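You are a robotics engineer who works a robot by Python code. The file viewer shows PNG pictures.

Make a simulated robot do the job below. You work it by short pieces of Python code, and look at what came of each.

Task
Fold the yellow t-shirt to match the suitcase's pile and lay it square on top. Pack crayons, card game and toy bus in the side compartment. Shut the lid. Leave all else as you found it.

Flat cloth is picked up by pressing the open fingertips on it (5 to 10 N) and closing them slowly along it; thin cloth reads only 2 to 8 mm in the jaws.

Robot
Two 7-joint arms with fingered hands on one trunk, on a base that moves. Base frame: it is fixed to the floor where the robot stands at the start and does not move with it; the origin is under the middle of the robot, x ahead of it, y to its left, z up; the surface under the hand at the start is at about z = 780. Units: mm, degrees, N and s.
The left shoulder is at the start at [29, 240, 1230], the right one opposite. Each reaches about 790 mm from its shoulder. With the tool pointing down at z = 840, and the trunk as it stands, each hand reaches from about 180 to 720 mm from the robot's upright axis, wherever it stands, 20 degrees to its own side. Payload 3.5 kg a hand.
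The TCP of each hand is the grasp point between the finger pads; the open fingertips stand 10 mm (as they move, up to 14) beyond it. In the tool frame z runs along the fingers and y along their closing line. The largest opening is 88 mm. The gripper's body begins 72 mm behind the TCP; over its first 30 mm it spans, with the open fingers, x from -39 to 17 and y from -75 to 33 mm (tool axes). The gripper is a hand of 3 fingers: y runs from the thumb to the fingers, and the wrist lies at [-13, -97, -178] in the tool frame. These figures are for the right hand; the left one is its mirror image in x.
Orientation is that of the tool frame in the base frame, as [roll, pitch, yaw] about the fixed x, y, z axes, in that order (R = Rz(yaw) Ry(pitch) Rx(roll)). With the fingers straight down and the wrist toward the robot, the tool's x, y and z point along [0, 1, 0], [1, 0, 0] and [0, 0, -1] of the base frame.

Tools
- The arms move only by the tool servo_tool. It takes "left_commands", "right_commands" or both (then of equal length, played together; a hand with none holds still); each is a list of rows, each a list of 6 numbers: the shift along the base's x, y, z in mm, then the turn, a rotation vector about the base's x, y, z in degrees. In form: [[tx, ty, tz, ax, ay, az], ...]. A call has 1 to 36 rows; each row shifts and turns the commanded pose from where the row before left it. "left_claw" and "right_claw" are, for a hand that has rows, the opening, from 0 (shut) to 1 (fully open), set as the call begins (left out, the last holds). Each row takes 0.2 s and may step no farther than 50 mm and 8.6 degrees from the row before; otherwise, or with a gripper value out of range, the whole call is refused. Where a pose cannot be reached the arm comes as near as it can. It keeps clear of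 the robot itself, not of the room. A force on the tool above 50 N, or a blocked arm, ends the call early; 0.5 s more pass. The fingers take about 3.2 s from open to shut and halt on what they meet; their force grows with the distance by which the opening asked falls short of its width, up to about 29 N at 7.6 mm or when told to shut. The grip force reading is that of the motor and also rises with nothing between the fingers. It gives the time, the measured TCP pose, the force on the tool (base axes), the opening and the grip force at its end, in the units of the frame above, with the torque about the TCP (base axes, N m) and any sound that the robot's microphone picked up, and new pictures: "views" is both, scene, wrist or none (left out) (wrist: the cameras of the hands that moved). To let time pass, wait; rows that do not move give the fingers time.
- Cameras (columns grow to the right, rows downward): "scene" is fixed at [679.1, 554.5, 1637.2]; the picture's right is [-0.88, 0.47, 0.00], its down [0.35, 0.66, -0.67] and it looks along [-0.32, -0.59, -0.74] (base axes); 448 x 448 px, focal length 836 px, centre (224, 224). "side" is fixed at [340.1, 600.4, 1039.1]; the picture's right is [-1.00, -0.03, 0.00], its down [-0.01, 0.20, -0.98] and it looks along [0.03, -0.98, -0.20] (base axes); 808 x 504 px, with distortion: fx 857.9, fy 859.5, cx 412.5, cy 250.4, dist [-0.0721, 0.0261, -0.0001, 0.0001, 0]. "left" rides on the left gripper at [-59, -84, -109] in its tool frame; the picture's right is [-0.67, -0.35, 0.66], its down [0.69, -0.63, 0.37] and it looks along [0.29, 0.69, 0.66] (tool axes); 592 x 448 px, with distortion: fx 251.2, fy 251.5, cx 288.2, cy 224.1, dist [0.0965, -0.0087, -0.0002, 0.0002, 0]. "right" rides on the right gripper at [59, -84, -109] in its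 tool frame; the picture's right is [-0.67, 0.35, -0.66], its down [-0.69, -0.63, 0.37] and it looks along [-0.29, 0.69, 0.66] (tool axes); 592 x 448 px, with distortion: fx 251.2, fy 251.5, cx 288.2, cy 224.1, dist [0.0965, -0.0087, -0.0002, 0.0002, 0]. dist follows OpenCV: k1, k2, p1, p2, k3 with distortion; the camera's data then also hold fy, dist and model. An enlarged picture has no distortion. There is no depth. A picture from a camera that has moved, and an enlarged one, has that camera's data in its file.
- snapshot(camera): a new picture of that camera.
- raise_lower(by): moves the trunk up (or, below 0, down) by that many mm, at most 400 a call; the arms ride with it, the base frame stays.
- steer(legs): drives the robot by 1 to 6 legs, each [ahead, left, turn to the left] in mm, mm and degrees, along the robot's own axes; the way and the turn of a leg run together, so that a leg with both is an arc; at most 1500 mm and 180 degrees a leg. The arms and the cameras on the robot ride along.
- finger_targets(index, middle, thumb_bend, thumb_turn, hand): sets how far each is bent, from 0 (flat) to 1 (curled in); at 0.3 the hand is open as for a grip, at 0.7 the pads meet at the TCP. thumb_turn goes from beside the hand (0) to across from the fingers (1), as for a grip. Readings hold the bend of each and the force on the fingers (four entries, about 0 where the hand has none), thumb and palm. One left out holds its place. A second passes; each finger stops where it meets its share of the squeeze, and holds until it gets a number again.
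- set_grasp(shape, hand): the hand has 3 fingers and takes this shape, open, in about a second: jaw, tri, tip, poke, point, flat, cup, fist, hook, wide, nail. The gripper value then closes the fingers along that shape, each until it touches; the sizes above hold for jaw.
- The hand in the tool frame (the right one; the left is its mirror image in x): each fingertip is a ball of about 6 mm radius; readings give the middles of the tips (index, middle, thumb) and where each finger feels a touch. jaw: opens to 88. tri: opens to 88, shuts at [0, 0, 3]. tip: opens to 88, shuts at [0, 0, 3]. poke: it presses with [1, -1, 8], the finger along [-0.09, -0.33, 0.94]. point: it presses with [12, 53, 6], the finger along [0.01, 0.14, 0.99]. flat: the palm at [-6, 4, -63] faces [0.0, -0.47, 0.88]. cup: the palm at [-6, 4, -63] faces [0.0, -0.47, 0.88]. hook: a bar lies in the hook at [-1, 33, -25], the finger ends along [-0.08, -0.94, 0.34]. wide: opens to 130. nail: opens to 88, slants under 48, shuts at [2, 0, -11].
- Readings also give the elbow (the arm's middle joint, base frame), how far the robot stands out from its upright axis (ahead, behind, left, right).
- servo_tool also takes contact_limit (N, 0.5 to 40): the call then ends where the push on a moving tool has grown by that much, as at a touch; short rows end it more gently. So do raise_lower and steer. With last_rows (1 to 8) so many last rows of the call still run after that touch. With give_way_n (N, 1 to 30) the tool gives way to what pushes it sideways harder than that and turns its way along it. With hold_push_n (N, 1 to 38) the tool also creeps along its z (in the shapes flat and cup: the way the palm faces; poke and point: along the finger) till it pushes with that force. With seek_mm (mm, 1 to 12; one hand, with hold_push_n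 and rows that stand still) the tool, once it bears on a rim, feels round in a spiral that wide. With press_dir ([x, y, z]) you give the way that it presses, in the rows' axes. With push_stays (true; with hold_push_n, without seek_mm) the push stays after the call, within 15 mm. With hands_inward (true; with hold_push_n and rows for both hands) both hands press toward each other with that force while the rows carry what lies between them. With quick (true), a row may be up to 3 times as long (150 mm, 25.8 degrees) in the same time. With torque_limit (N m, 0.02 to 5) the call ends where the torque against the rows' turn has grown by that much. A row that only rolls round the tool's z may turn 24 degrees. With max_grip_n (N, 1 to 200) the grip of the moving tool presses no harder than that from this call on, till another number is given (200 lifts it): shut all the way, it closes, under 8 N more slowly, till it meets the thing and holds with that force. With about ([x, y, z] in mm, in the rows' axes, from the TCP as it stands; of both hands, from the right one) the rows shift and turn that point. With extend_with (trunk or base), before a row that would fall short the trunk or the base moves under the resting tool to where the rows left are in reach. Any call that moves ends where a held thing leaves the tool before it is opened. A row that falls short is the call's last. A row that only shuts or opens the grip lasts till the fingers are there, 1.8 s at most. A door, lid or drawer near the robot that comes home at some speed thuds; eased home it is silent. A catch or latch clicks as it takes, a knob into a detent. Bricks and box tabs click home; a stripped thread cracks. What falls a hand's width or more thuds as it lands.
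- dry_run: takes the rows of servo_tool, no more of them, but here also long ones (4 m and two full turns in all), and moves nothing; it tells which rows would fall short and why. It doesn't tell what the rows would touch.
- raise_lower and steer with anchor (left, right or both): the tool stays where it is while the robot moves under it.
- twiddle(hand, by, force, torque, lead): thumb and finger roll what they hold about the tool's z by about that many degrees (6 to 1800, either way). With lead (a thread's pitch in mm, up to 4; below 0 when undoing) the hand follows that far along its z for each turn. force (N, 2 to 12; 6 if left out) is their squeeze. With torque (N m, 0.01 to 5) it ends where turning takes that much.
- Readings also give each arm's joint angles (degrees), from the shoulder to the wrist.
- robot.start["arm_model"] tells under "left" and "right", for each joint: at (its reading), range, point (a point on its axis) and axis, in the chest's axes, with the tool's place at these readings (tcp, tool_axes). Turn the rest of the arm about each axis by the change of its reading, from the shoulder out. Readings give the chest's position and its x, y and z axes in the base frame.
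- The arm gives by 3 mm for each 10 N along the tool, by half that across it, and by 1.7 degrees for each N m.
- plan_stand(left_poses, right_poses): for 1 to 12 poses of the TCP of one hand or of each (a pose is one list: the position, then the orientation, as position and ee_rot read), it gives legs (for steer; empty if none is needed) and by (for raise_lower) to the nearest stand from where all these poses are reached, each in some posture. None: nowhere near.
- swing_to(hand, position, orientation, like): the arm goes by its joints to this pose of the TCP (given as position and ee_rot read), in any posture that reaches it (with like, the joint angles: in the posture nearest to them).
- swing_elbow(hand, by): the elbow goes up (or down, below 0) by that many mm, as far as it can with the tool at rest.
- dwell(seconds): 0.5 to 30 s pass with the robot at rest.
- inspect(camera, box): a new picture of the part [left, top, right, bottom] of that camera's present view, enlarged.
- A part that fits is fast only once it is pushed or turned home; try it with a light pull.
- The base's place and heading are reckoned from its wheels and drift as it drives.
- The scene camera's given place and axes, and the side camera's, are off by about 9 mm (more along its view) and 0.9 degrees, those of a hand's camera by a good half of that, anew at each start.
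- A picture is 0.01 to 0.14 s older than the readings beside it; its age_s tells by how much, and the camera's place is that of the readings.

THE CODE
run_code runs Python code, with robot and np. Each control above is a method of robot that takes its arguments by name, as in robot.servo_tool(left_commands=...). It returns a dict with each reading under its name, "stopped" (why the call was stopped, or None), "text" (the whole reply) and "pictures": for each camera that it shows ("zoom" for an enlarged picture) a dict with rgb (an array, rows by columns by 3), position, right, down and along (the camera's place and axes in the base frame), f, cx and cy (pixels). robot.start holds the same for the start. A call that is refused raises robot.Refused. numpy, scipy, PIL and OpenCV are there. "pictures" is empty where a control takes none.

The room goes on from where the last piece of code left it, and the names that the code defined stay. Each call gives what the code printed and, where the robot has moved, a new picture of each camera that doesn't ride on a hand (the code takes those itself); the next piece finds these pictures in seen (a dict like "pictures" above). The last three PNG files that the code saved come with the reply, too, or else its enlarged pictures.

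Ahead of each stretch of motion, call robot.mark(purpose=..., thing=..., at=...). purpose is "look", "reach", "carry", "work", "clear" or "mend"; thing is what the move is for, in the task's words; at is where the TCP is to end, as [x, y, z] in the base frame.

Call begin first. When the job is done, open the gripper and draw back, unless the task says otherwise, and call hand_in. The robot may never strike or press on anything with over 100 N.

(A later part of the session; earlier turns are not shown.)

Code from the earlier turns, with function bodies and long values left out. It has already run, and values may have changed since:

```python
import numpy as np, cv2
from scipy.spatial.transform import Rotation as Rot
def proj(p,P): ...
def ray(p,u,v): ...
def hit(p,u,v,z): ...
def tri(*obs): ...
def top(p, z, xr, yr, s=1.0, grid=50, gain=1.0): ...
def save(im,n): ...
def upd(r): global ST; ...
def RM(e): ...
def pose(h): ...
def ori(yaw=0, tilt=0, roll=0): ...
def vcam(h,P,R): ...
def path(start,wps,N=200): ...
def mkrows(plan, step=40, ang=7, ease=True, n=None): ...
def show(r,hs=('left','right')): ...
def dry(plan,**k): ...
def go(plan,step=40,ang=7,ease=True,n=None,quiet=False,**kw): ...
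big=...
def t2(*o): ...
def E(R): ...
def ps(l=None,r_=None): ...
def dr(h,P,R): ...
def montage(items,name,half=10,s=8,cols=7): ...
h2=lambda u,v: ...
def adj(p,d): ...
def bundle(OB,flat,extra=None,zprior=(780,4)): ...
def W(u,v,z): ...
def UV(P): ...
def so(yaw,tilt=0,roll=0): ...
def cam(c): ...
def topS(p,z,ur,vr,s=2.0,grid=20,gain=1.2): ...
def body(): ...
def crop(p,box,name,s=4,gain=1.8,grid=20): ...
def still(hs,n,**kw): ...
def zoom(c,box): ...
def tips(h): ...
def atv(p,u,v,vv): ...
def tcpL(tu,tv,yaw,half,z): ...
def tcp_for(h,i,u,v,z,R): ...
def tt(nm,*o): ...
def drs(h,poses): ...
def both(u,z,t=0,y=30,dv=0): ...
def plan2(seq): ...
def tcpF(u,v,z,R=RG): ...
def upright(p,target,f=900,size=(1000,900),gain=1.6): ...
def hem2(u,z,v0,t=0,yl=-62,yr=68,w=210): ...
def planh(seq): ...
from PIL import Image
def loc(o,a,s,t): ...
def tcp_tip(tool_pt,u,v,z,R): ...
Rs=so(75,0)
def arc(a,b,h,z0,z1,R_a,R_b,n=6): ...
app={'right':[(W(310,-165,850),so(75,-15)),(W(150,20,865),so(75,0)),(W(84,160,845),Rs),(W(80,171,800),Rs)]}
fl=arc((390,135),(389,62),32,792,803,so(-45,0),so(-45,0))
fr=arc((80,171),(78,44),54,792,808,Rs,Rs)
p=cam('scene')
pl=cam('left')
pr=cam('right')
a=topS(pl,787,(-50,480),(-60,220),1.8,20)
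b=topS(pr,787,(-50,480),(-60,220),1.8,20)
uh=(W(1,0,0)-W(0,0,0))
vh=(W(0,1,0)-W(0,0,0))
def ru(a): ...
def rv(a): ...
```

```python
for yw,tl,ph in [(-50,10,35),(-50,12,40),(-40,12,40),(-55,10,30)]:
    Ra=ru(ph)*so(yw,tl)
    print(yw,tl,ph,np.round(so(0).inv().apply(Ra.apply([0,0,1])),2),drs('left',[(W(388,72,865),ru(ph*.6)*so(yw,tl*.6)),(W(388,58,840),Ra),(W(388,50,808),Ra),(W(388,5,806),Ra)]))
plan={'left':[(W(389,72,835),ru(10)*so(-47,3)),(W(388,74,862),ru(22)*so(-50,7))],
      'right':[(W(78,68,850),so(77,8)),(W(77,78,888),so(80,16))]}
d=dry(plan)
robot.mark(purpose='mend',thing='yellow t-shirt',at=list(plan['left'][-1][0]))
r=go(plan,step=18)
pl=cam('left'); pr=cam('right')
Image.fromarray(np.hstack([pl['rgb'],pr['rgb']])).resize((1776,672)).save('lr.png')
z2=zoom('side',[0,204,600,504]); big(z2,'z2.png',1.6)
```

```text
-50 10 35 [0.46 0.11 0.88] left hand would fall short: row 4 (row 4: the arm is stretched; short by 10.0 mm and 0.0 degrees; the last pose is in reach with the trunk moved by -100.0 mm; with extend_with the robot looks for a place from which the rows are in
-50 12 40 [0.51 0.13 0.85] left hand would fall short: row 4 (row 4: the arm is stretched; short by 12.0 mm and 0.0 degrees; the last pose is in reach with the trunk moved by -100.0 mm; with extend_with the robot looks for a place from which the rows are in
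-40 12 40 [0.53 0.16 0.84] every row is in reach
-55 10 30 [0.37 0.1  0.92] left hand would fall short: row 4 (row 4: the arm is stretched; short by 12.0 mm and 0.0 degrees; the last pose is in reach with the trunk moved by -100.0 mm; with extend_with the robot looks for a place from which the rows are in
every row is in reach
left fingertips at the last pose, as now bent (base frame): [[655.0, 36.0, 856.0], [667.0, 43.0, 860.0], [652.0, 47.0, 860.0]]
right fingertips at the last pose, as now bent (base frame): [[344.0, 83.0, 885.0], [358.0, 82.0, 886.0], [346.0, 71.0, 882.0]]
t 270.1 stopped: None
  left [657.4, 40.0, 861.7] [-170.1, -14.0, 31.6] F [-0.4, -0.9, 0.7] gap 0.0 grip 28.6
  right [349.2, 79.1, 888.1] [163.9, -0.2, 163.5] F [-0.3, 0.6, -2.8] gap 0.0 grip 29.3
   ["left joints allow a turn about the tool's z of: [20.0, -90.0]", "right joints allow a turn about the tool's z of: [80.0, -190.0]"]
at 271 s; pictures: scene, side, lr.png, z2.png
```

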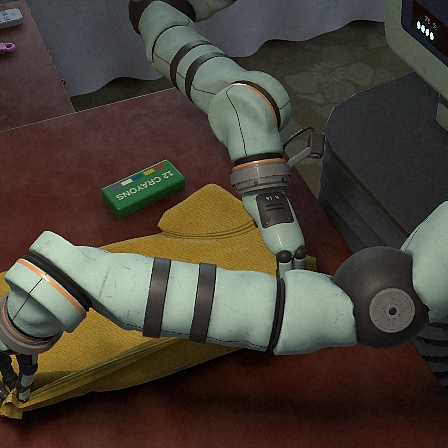

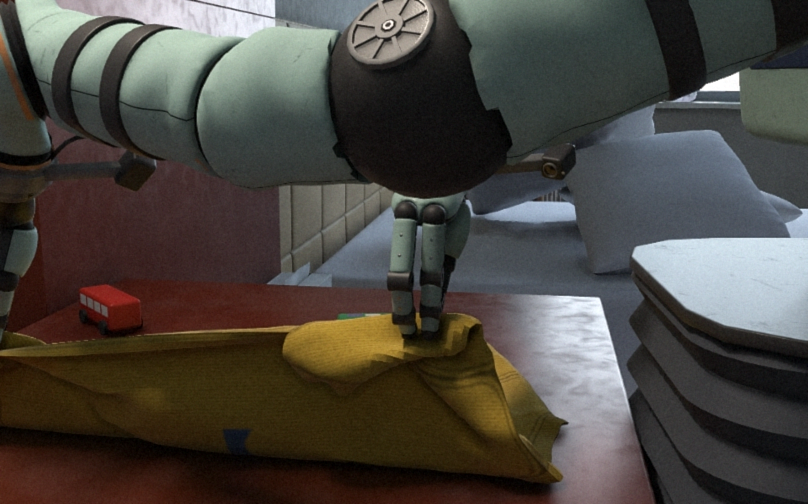

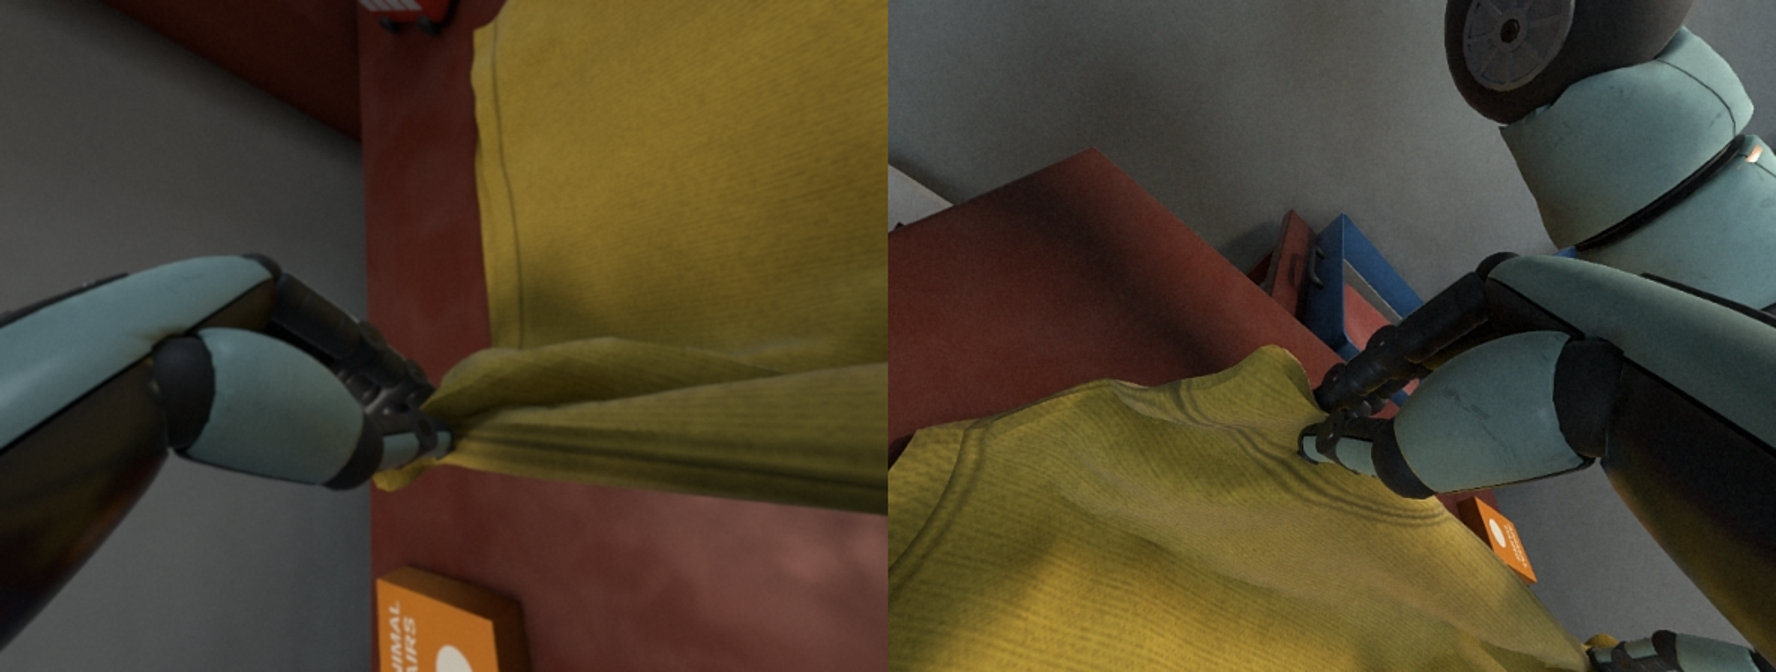

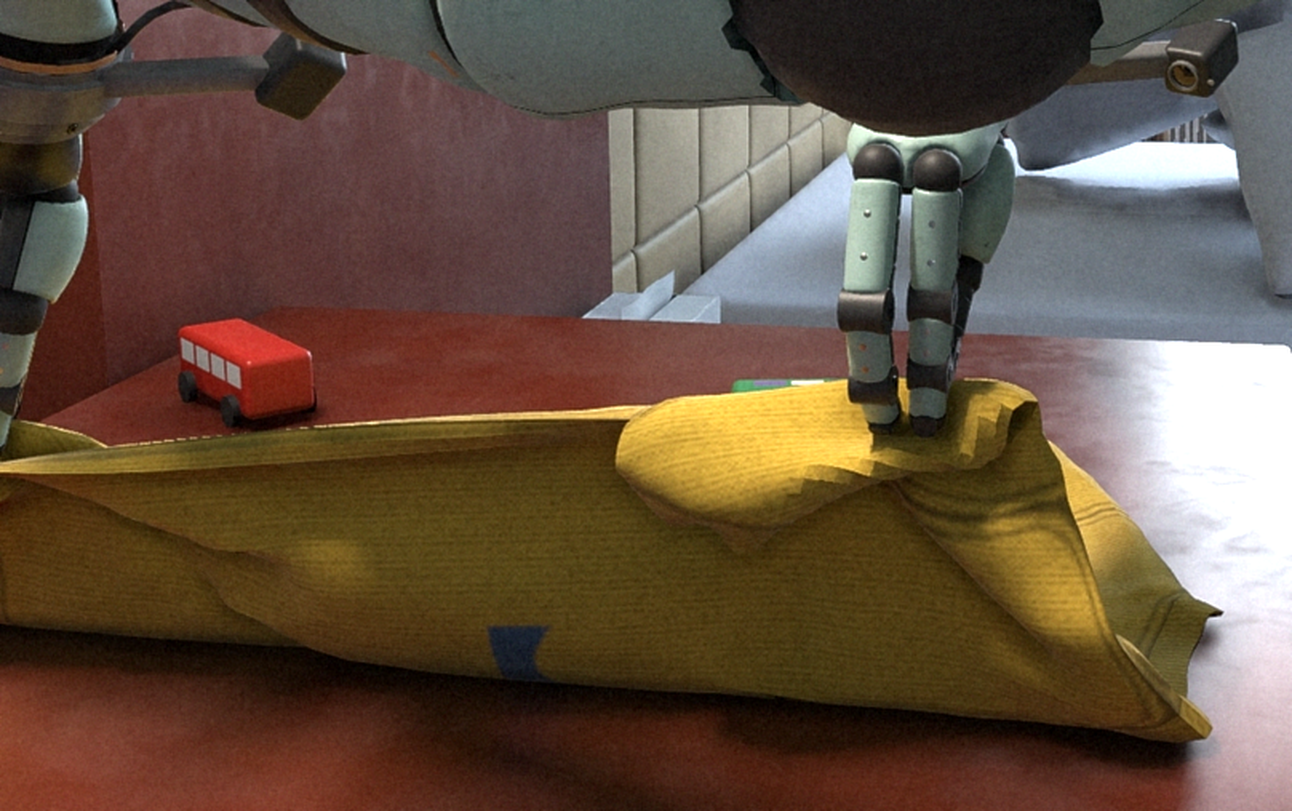

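```python
def RL(yw,lam,ph): return ru(ph)*rv(-lam)*so(yw,0)
for yw,lam,ph in [(-85,30,25),(-85,30,45),(-85,35,55),(-75,25,45),(-75,30,55),(-85,25,35),(-70,30,60),(-95,30,45)]:
    Ra=RL(yw,lam,ph)
    print(yw,lam,ph,np.round(so(0).inv().apply(Ra.apply([0,0,1])),2),drs('left',[(W(388,74,862),Ra),(W(388,58,835),Ra),(W(388,50,808),Ra),(W(388,15,806),Ra)])[:230])
```

```text
-85 30 25 [0.37 0.5  0.78] every row is in reach
-85 30 45 [0.61 0.5  0.61] left hand would fall short: row 4 (row 4: the arm is stretched; short by 13.0 mm and 0.0 degrees; the last pose is in reach with the trunk moved by -100.0 mm; with extend_with the robot looks for a place from which the rows are in
-85 35 55 [0.67 0.57 0.47] left hand would fall short: row 4 (row 4: the arm is stretched; short by 20.0 mm and 0.0 degrees; the last pose is in reach with the trunk moved by -100.0 mm; with extend_with the robot looks for a place from which the rows are in
-75 25 45 [0.64 0.42 0.64] left hand would fall short: row 4 (row 4: the arm is stretched; short by 11.0 mm and 0.0 degrees; the last pose is in reach with the trunk moved by -100.0 mm; with extend_with the robot looks for a place from which the rows are in
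-75 30 55 [0.71 0.5  0.5 ] left hand would fall short: row 4 (row 4: the arm is stretched; short by 17.0 mm and 0.0 degrees; the last pose is in reach with the trunk moved by -100.0 mm; with extend_with the robot looks for a place from which the rows are in
-85 25 35 [0.52 0.42 0.74] left hand would fall short: row 4 (row 4: the arm is stretched; short by 12.0 mm and 0.0 degrees; the last pose is in reach with the trunk moved by -100.0 mm; with extend_with the robot looks for a place from which the rows are in
-70 30 60 [0.75 0.5  0.43] left hand would fall short: row 4 (row 4: the arm is stretched; short by 22.0 mm and 0.0 degrees; the last pose is in reach with the trunk moved by -100.0 mm; with extend_with the robot looks for a place from which the rows are in
-95 30 45 [0.61 0.5  0.61] left hand would fall short: row 3, 4 (row 3: the arm is stretched; short by 17.0 mm and 0.0 degrees; the last pose is in reach with the trunk moved by -150.0 mm; with extend_with the robot looks for a place from which the rows are
at 275 s; pictures: scene, side
```

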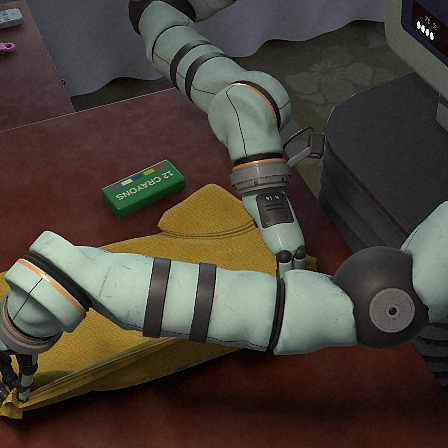

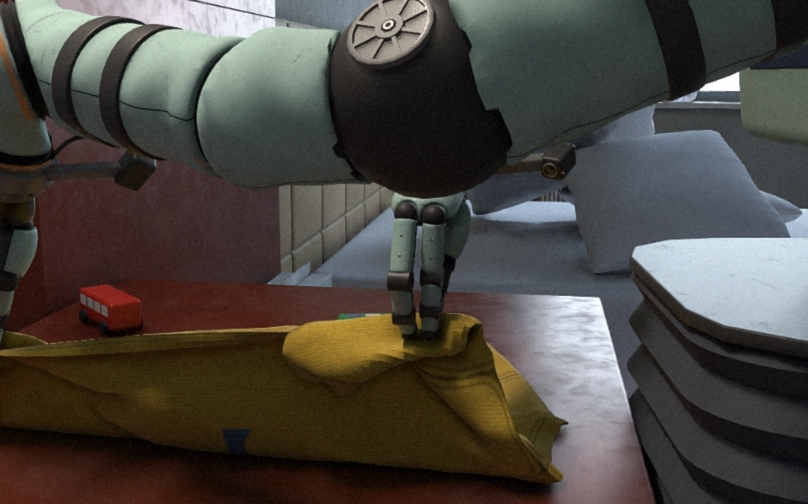

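```python
plan={'left':[(W(387,68,856),RL(-80,27,50))],'right':[(W(77,66,882),so(82,36))]}
d=dry(plan)
r=go(plan,ang=6)
pl=cam('left'); pr=cam('right')
Image.fromarray(np.hstack([pl['rgb'],pr['rgb']])).resize((1776,672)).save('lr.png')
z2=zoom('side',[0,204,600,504]); big(z2,'z2.png',1.6)
z1=zoom('scene',[0,248,330,448]); big(z1,'z1.png',2.5)
```

```text
every row is in reach
left fingertips at the last pose, as now bent (base frame): [[654.0, 35.0, 849.0], [666.0, 32.0, 856.0], [656.0, 43.0, 861.0]]
right fingertips at the last pose, as now bent (base frame): [[343.0, 72.0, 880.0], [356.0, 70.0, 881.0], [345.0, 61.0, 873.0]]
t 280.3 stopped: None
  left [655.6, 33.4, 856.3] [-129.1, -24.6, -21.2] F [0.8, -2.4, 1.5] gap 0.0 grip 29.0
  right [346.7, 66.9, 881.5] [143.9, 0.0, 165.6] F [-0.8, -1.3, -0.2] gap 0.0 grip 28.7
   ["left joints allow a turn about the tool's z of: [10.0, -70.0]", "right joints allow a turn about the tool's z of: [70.0, -130.0]"]
at 280 s; pictures: scene, side, lr.png, z2.png, z1.png
```

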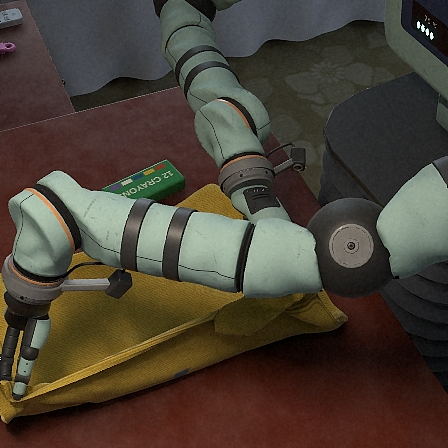

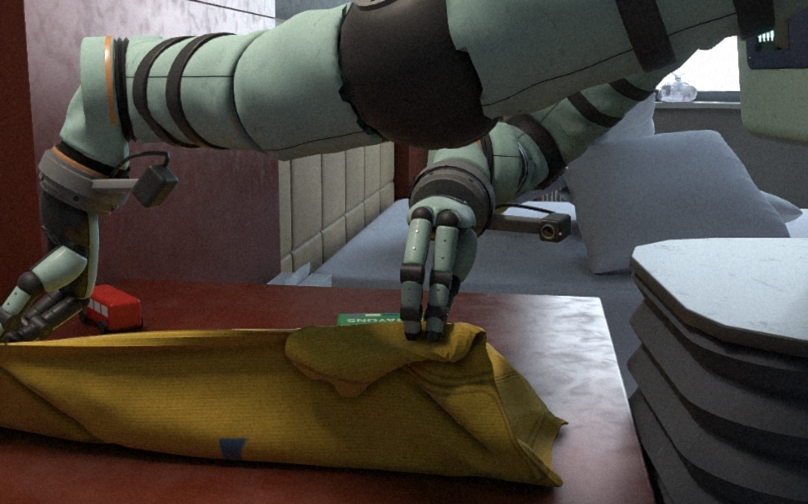

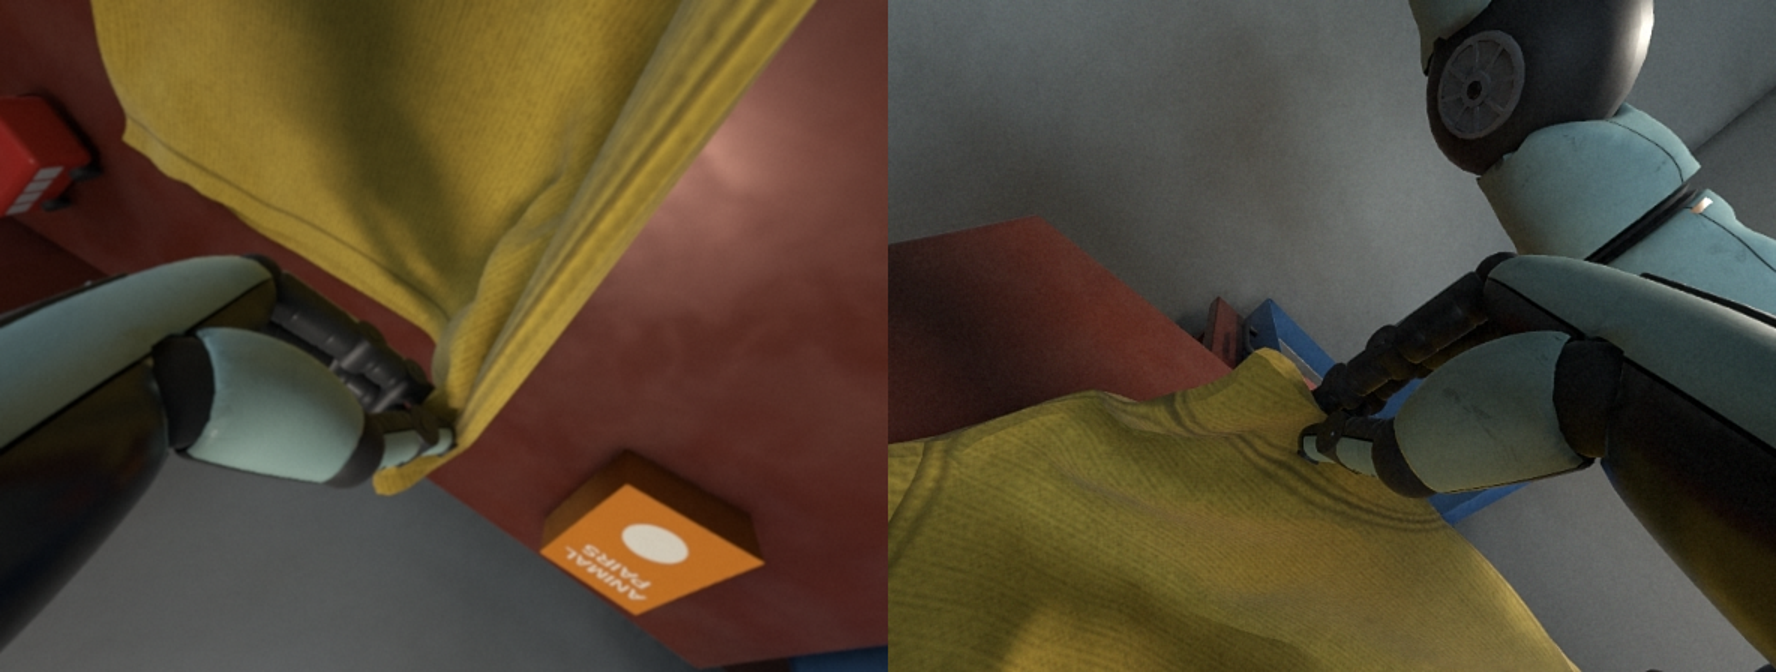

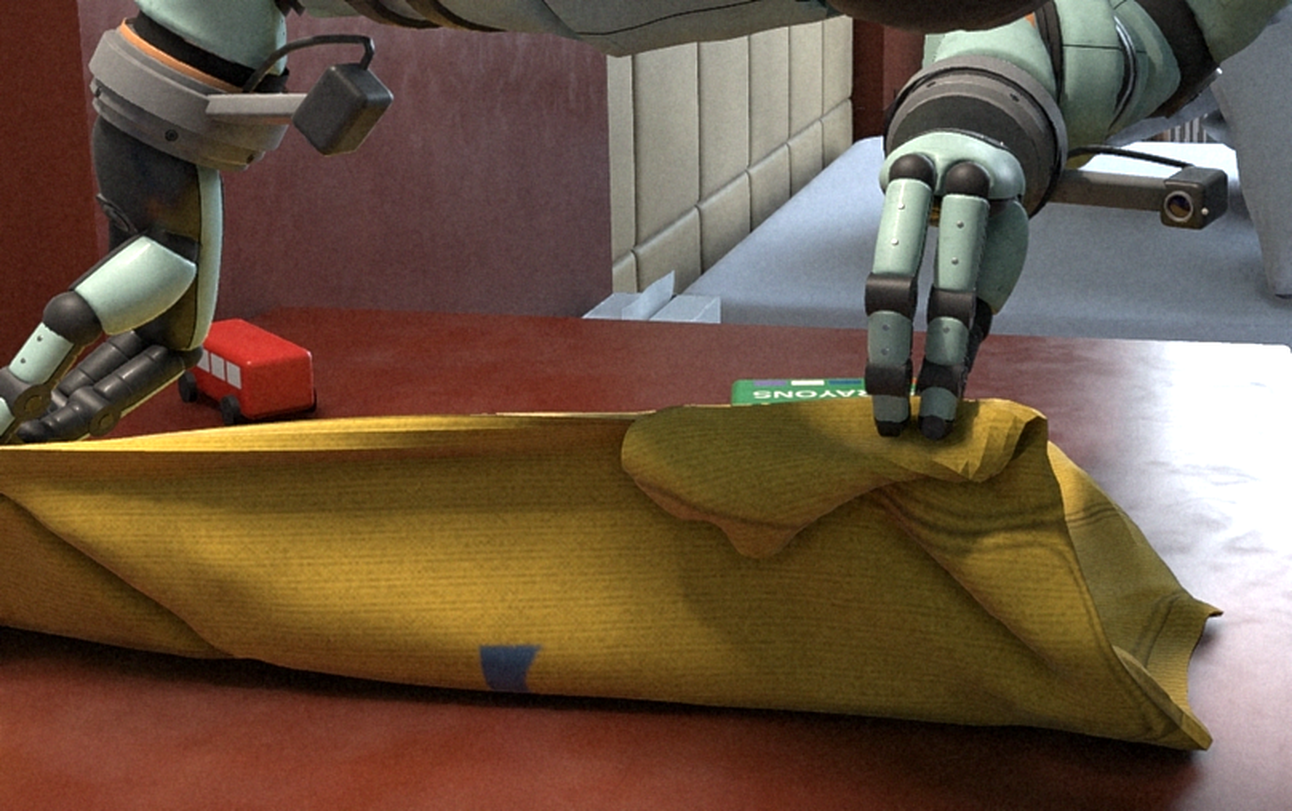

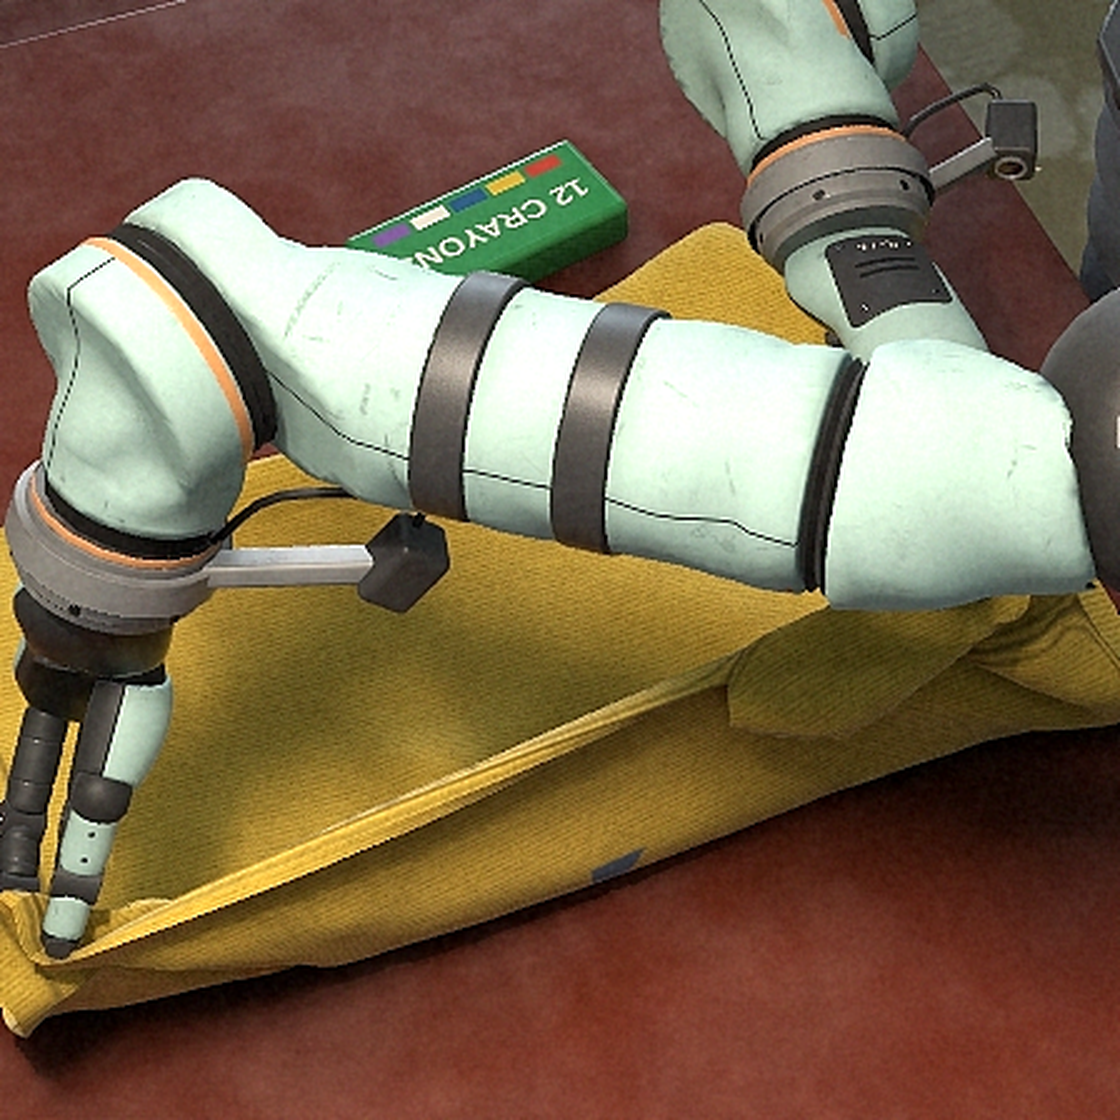

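```python
Ra=RL(-80,27,50); Rb=so(82,36)
plan={'left':[(W(387,74,836),Ra),(W(387,70,820),Ra),(W(386,60,808),Ra)],
      'right':[(W(77,74,852),Rb),(W(77,62,830),Rb),(W(76,45,814),Rb)]}
d=dry(plan)
robot.mark(purpose='work',thing='yellow t-shirt',at=list(plan['left'][-1][0]))
r=go(plan,step=12)
pl=cam('left'); pr=cam('right')
Image.fromarray(np.hstack([pl['rgb'],pr['rgb']])).resize((1776,672)).save('lr.png')
z2=zoom('side',[0,204,600,504]); big(z2,'z2.png',1.6)
p=cam('scene')
Image.fromarray(topS(p,787,(-90,480),(-250,200),2,50)).save('top.png')
```

```text
every row is in reach
left fingertips at the last pose, as now bent (base frame): [[652.0, 28.0, 801.0], [664.0, 24.0, 809.0], [653.0, 36.0, 812.0]]
right fingertips at the last pose, as now bent (base frame): [[340.0, 51.0, 813.0], [353.0, 50.0, 814.0], [342.0, 41.0, 806.0]]
t 282.9 stopped: None
  left [653.7, 26.6, 807.2] [-129.0, -25.0, -21.2] F [1.5, -1.5, 2.9] gap 0.0 grip 28.3
  right [343.9, 46.6, 814.0] [143.9, 0.0, 165.6] F [-1.3, 1.5, 0.4] gap 0.0 grip 29.0
   ["left joints allow a turn about the tool's z of: [0.0, -100.0]", "right joints allow a turn about the tool's z of: [60.0, -140.0]"]
at 283 s; pictures: scene, side, lr.png, z2.png, top.png
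```

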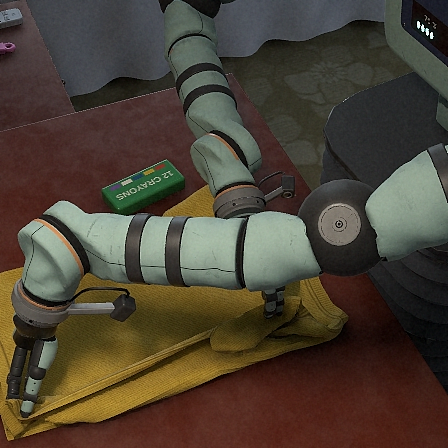

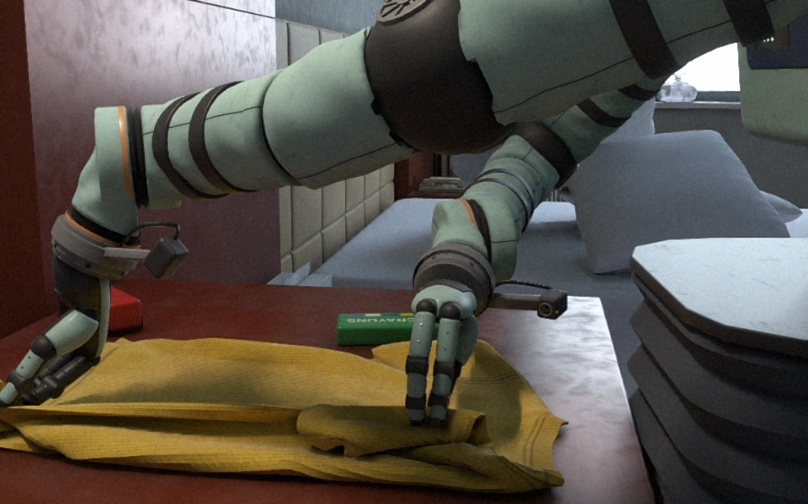

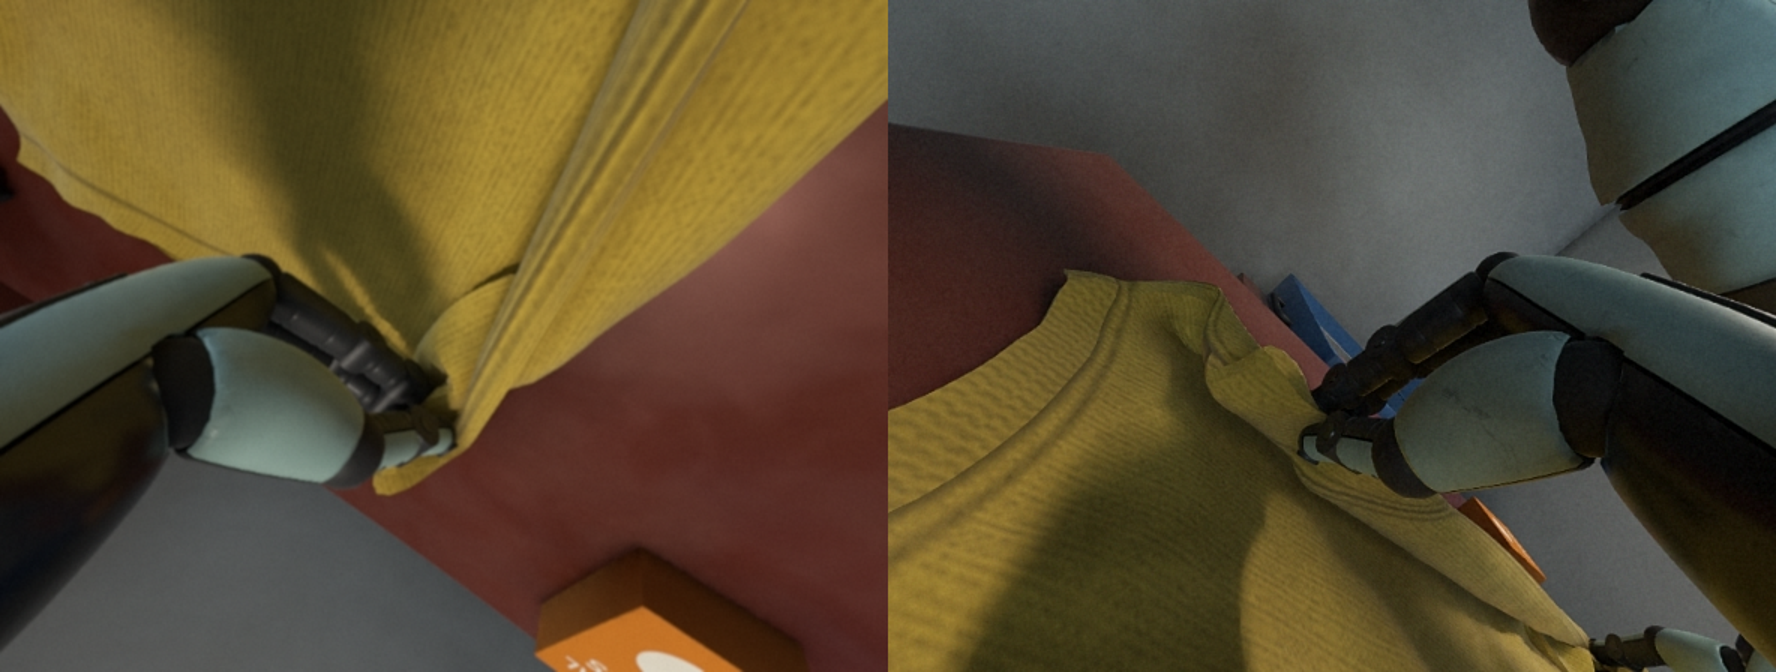

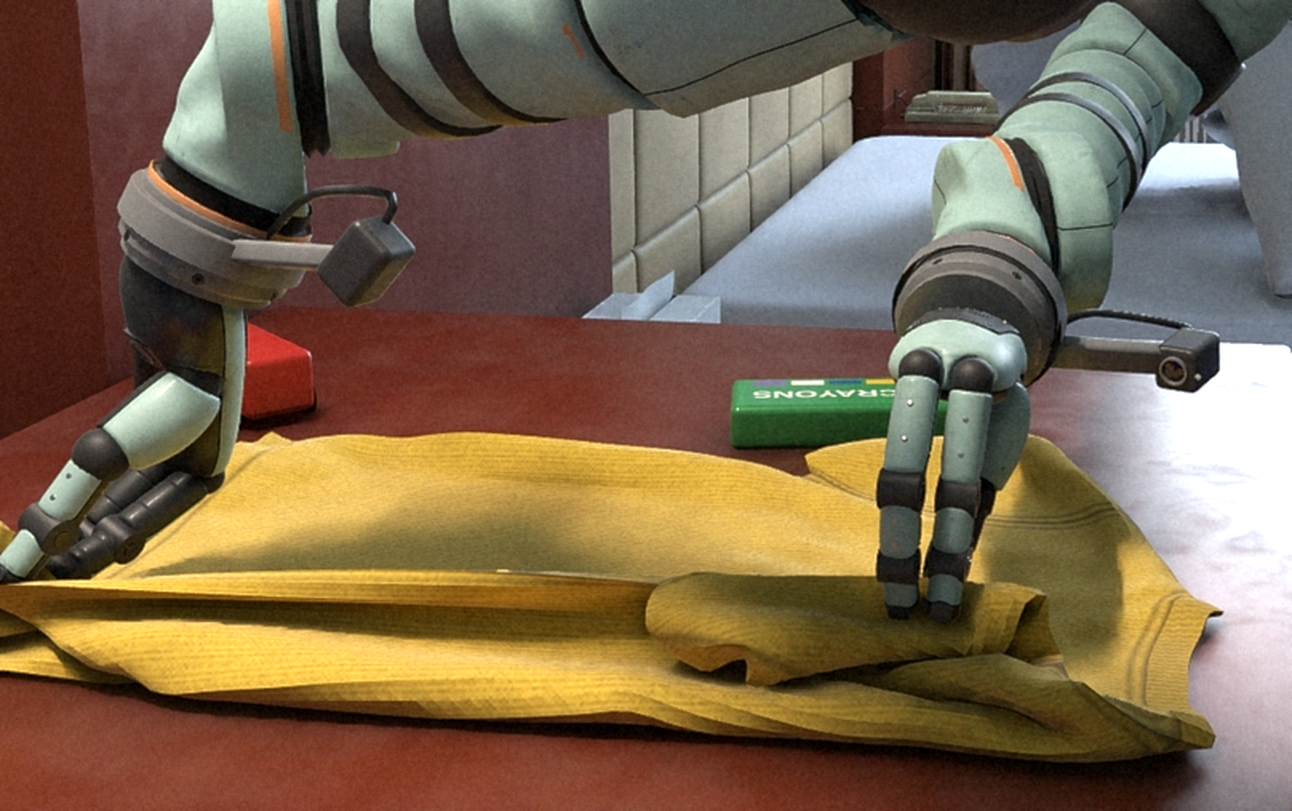

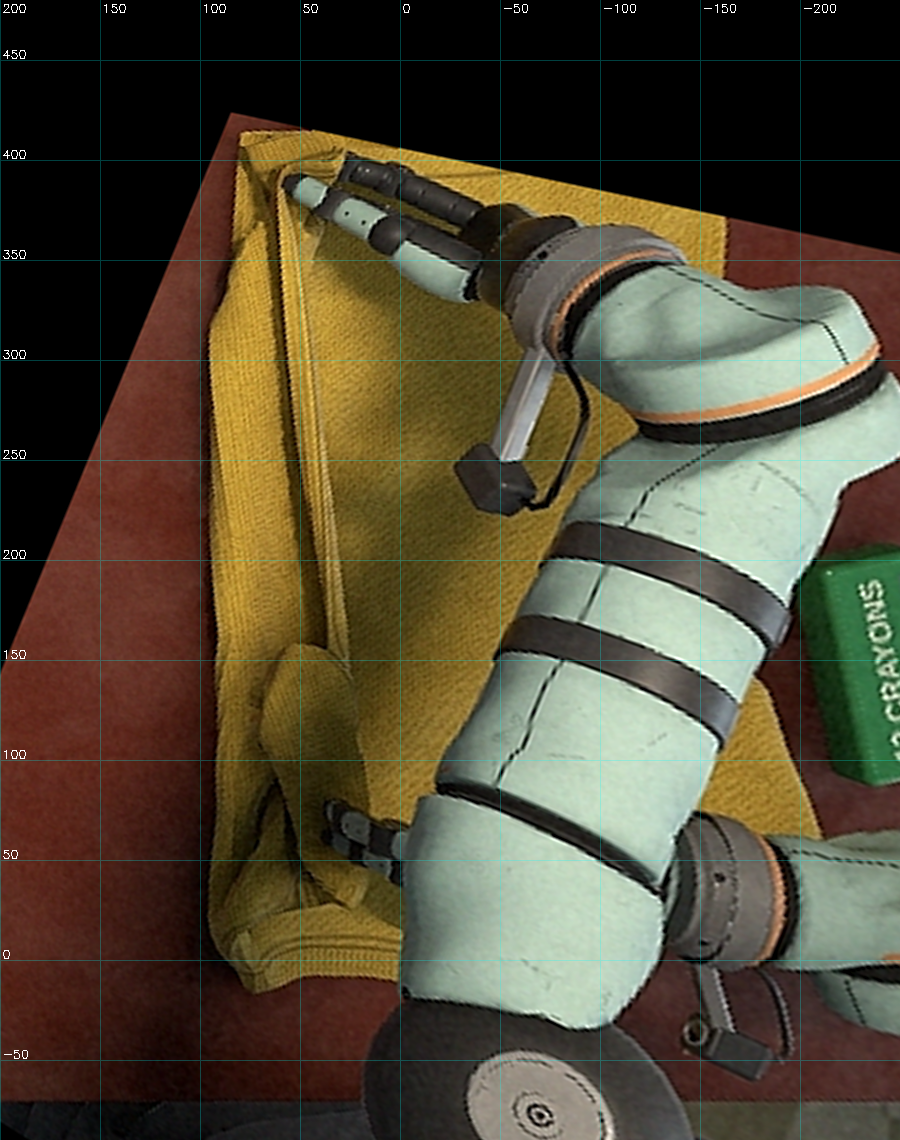

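```python
plan={'left':[(W(386,60,811),Ra)],'right':[(W(76,58,817),Rb)]}
r=go(plan,step=8)
robot.mark(purpose='clear',thing='yellow t-shirt',at=list(W(375,30,860)))
r=robot.servo_tool(left_commands=[[0,0,1,0,0,0]]*5,right_commands=[[0,0,1,0,0,0]]*5,left_claw=0.3,right_claw=0.3); upd(r)
plan={'left':[(W(380,45,830),RL(-78,25,42)),(W(365,40,865),RL(-70,15,20))],'right':[(W(76,42,835),so(82,32)),(W(80,25,870),so(80,15))]}
d=dry(plan)
r=go(plan,step=20)
pl=cam('left'); pr=cam('right')
Image.fromarray(np.hstack([pl['rgb'],pr['rgb']])).resize((1776,672)).save('lr.png')
z2=zoom('side',[0,304,600,504]); big(z2,'z2.png',1.8)
p=cam('scene')
Image.fromarray(topS(p,787,(-90,480),(-250,200),2,50)).save('top.png')
```

```text
t 283.9 stopped: None
  left [653.5, 27.1, 811.0] [-129.0, -25.0, -21.2] F [0.3, -2.6, 2.2] gap 0.0 grip 28.6
  right [345.4, 59.6, 817.4] [143.9, 0.0, 165.6] F [-1.5, 0.4, -0.9] gap 0.0 grip 28.7
   ["left joints allow a turn about the tool's z of: [0.0, -90.0]", "right joints allow a turn about the tool's z of: [60.0, -140.0]"]
every row is in reach
left fingertips at the last pose, as now bent (base frame): [[631.0, -8.0, 857.0], [644.0, -7.0, 861.0], [626.0, 29.0, 868.0]]
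right fingertips at the last pose, as now bent (base frame): [[347.0, 46.0, 872.0], [360.0, 43.0, 872.0], [341.0, 8.0, 863.0]]
t 287.6 stopped: None
  left [630.2, 9.1, 865.6] [-165.4, -20.2, 8.1] F [1.3, -0.8, 0.3] gap 28.1 grip 0.0
  right [345.8, 26.8, 870.2] [165.0, 0.3, 163.4] F [-2.4, 0.2, -2.4] gap 28.6 grip 0.1
   ["left joints allow a turn about the tool's z of: [30.0, -80.0]", "right joints allow a turn about the tool's z of: [90.0, -270.0]"]
at 288 s; pictures: scene, side, lr.png, z2.png, top.png
```

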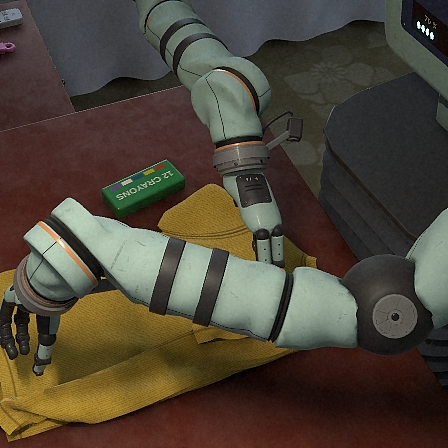

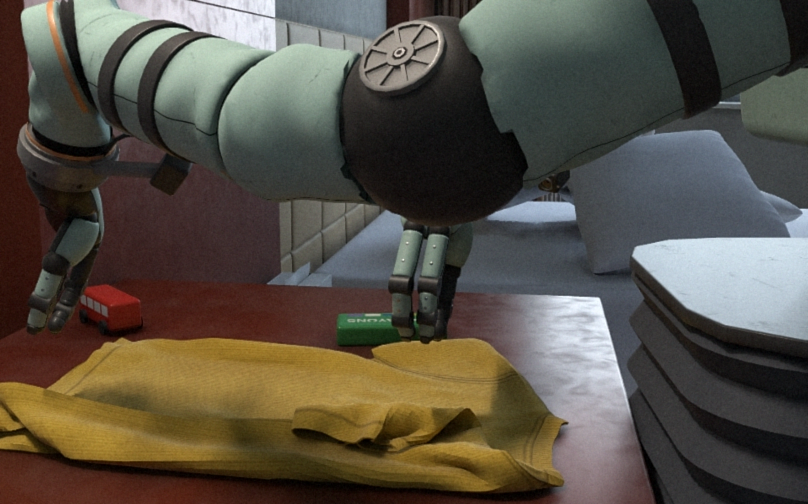

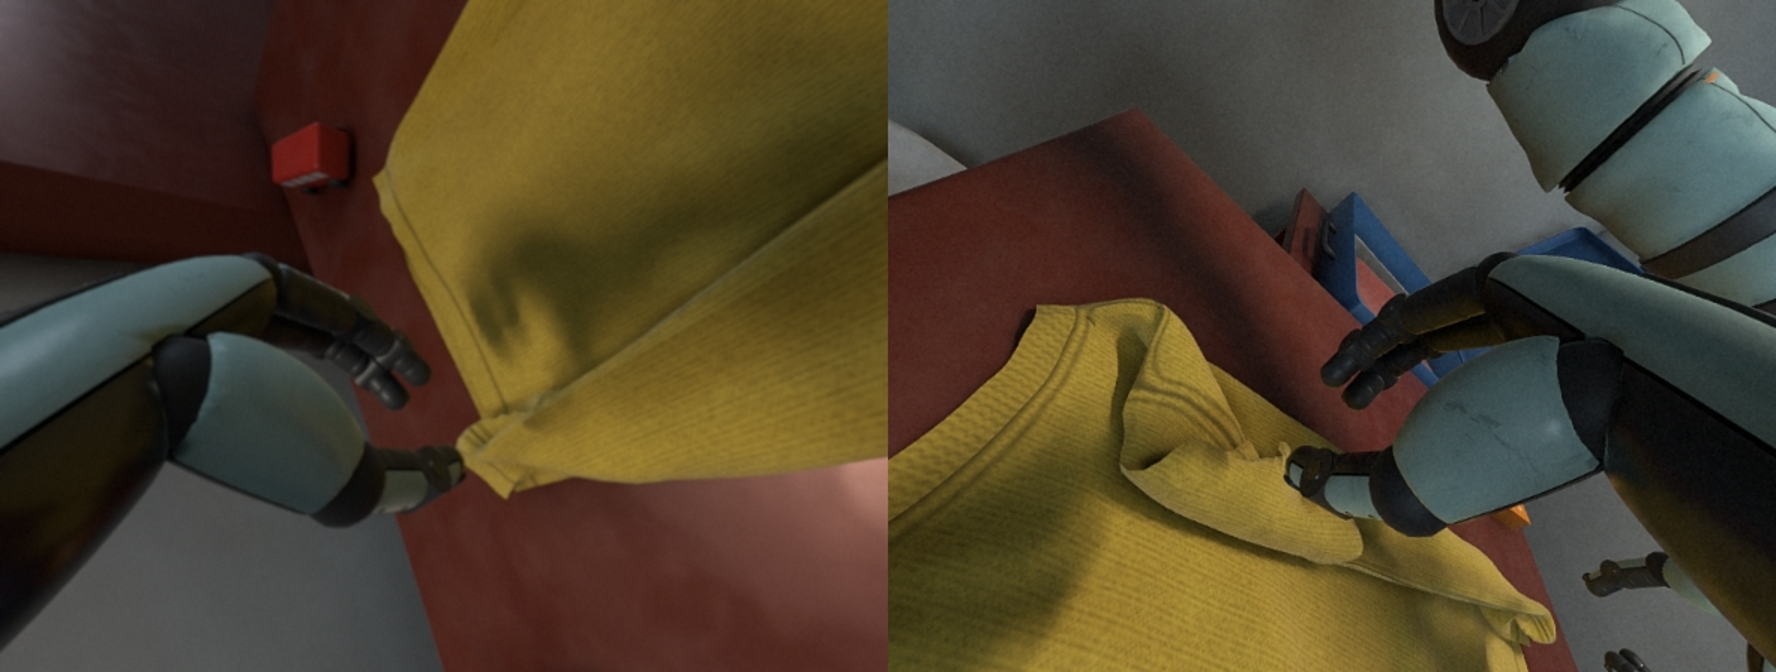

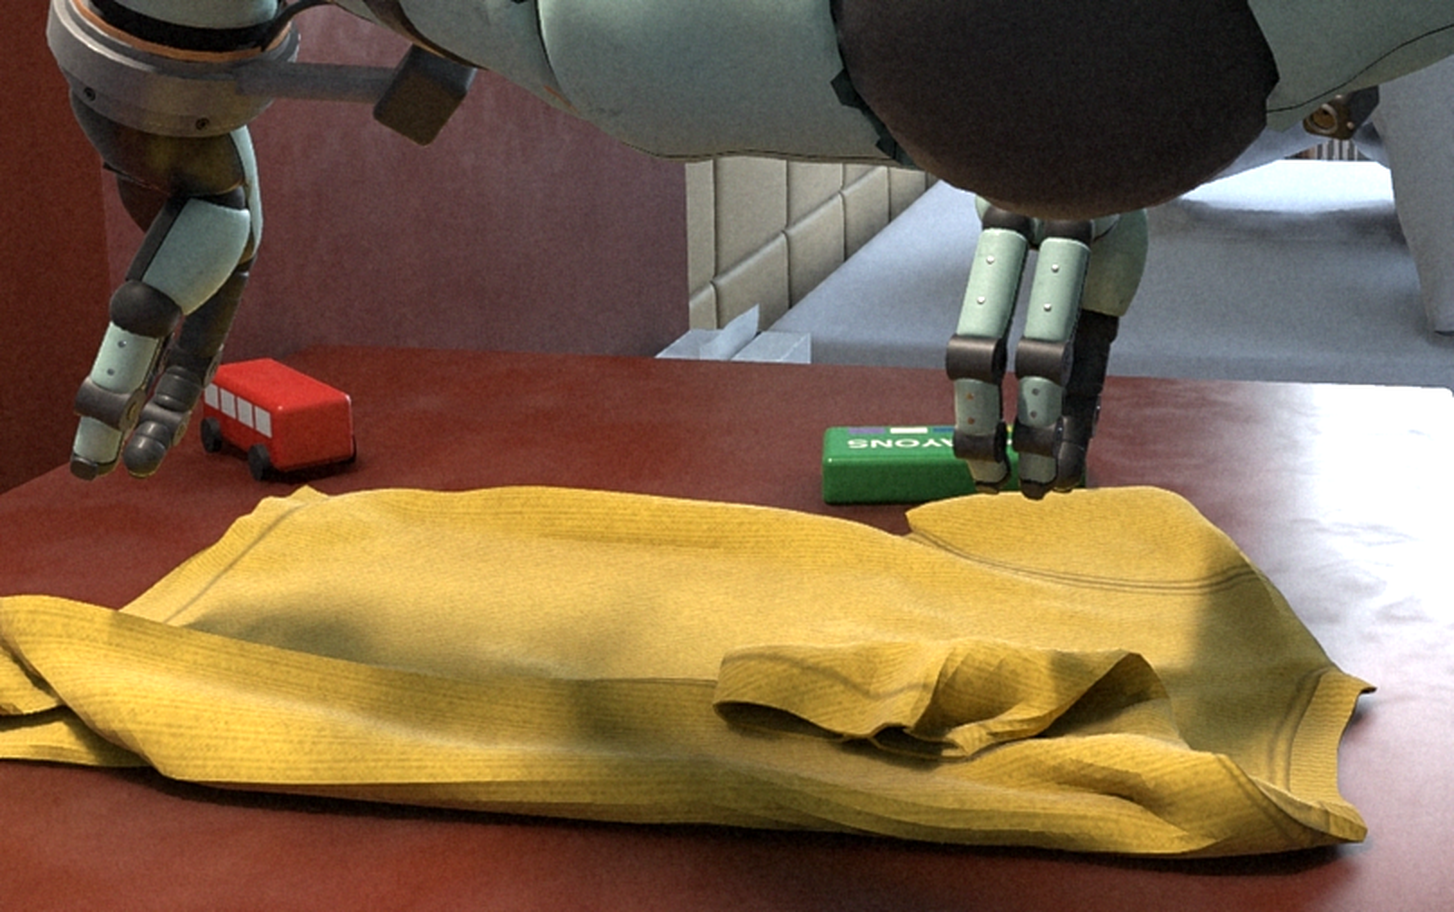

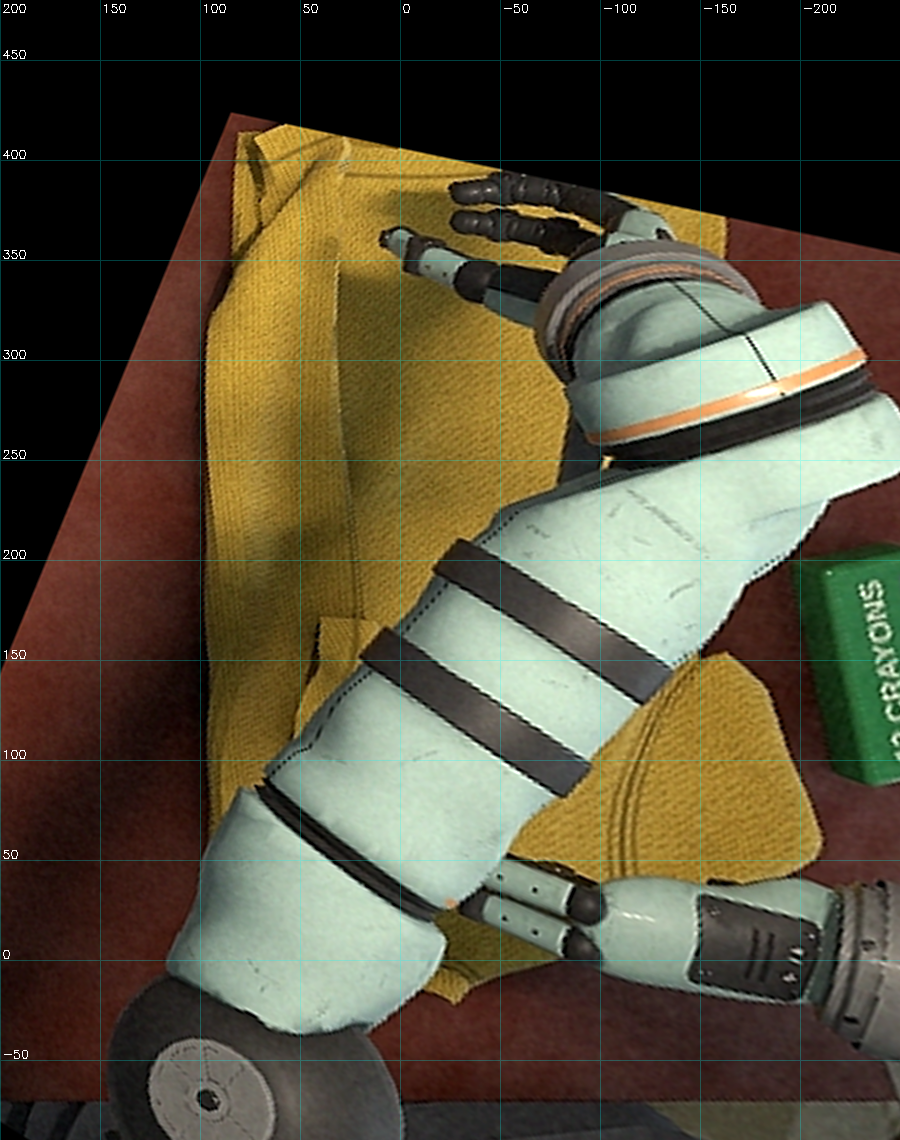

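```python
z1=zoom('scene',[0,368,80,448]); big(z1,'z1.png',1.6)
z3=zoom('left',[280,250,380,350]); big(z3,'z3.png',1.4)
a=topS(pl,787,(250,460),(-220,140),2.6,20)
Image.fromarray(a).save('t2.png')
```

```text
at 288 s; pictures: z1.png, z3.png, t2.png
```

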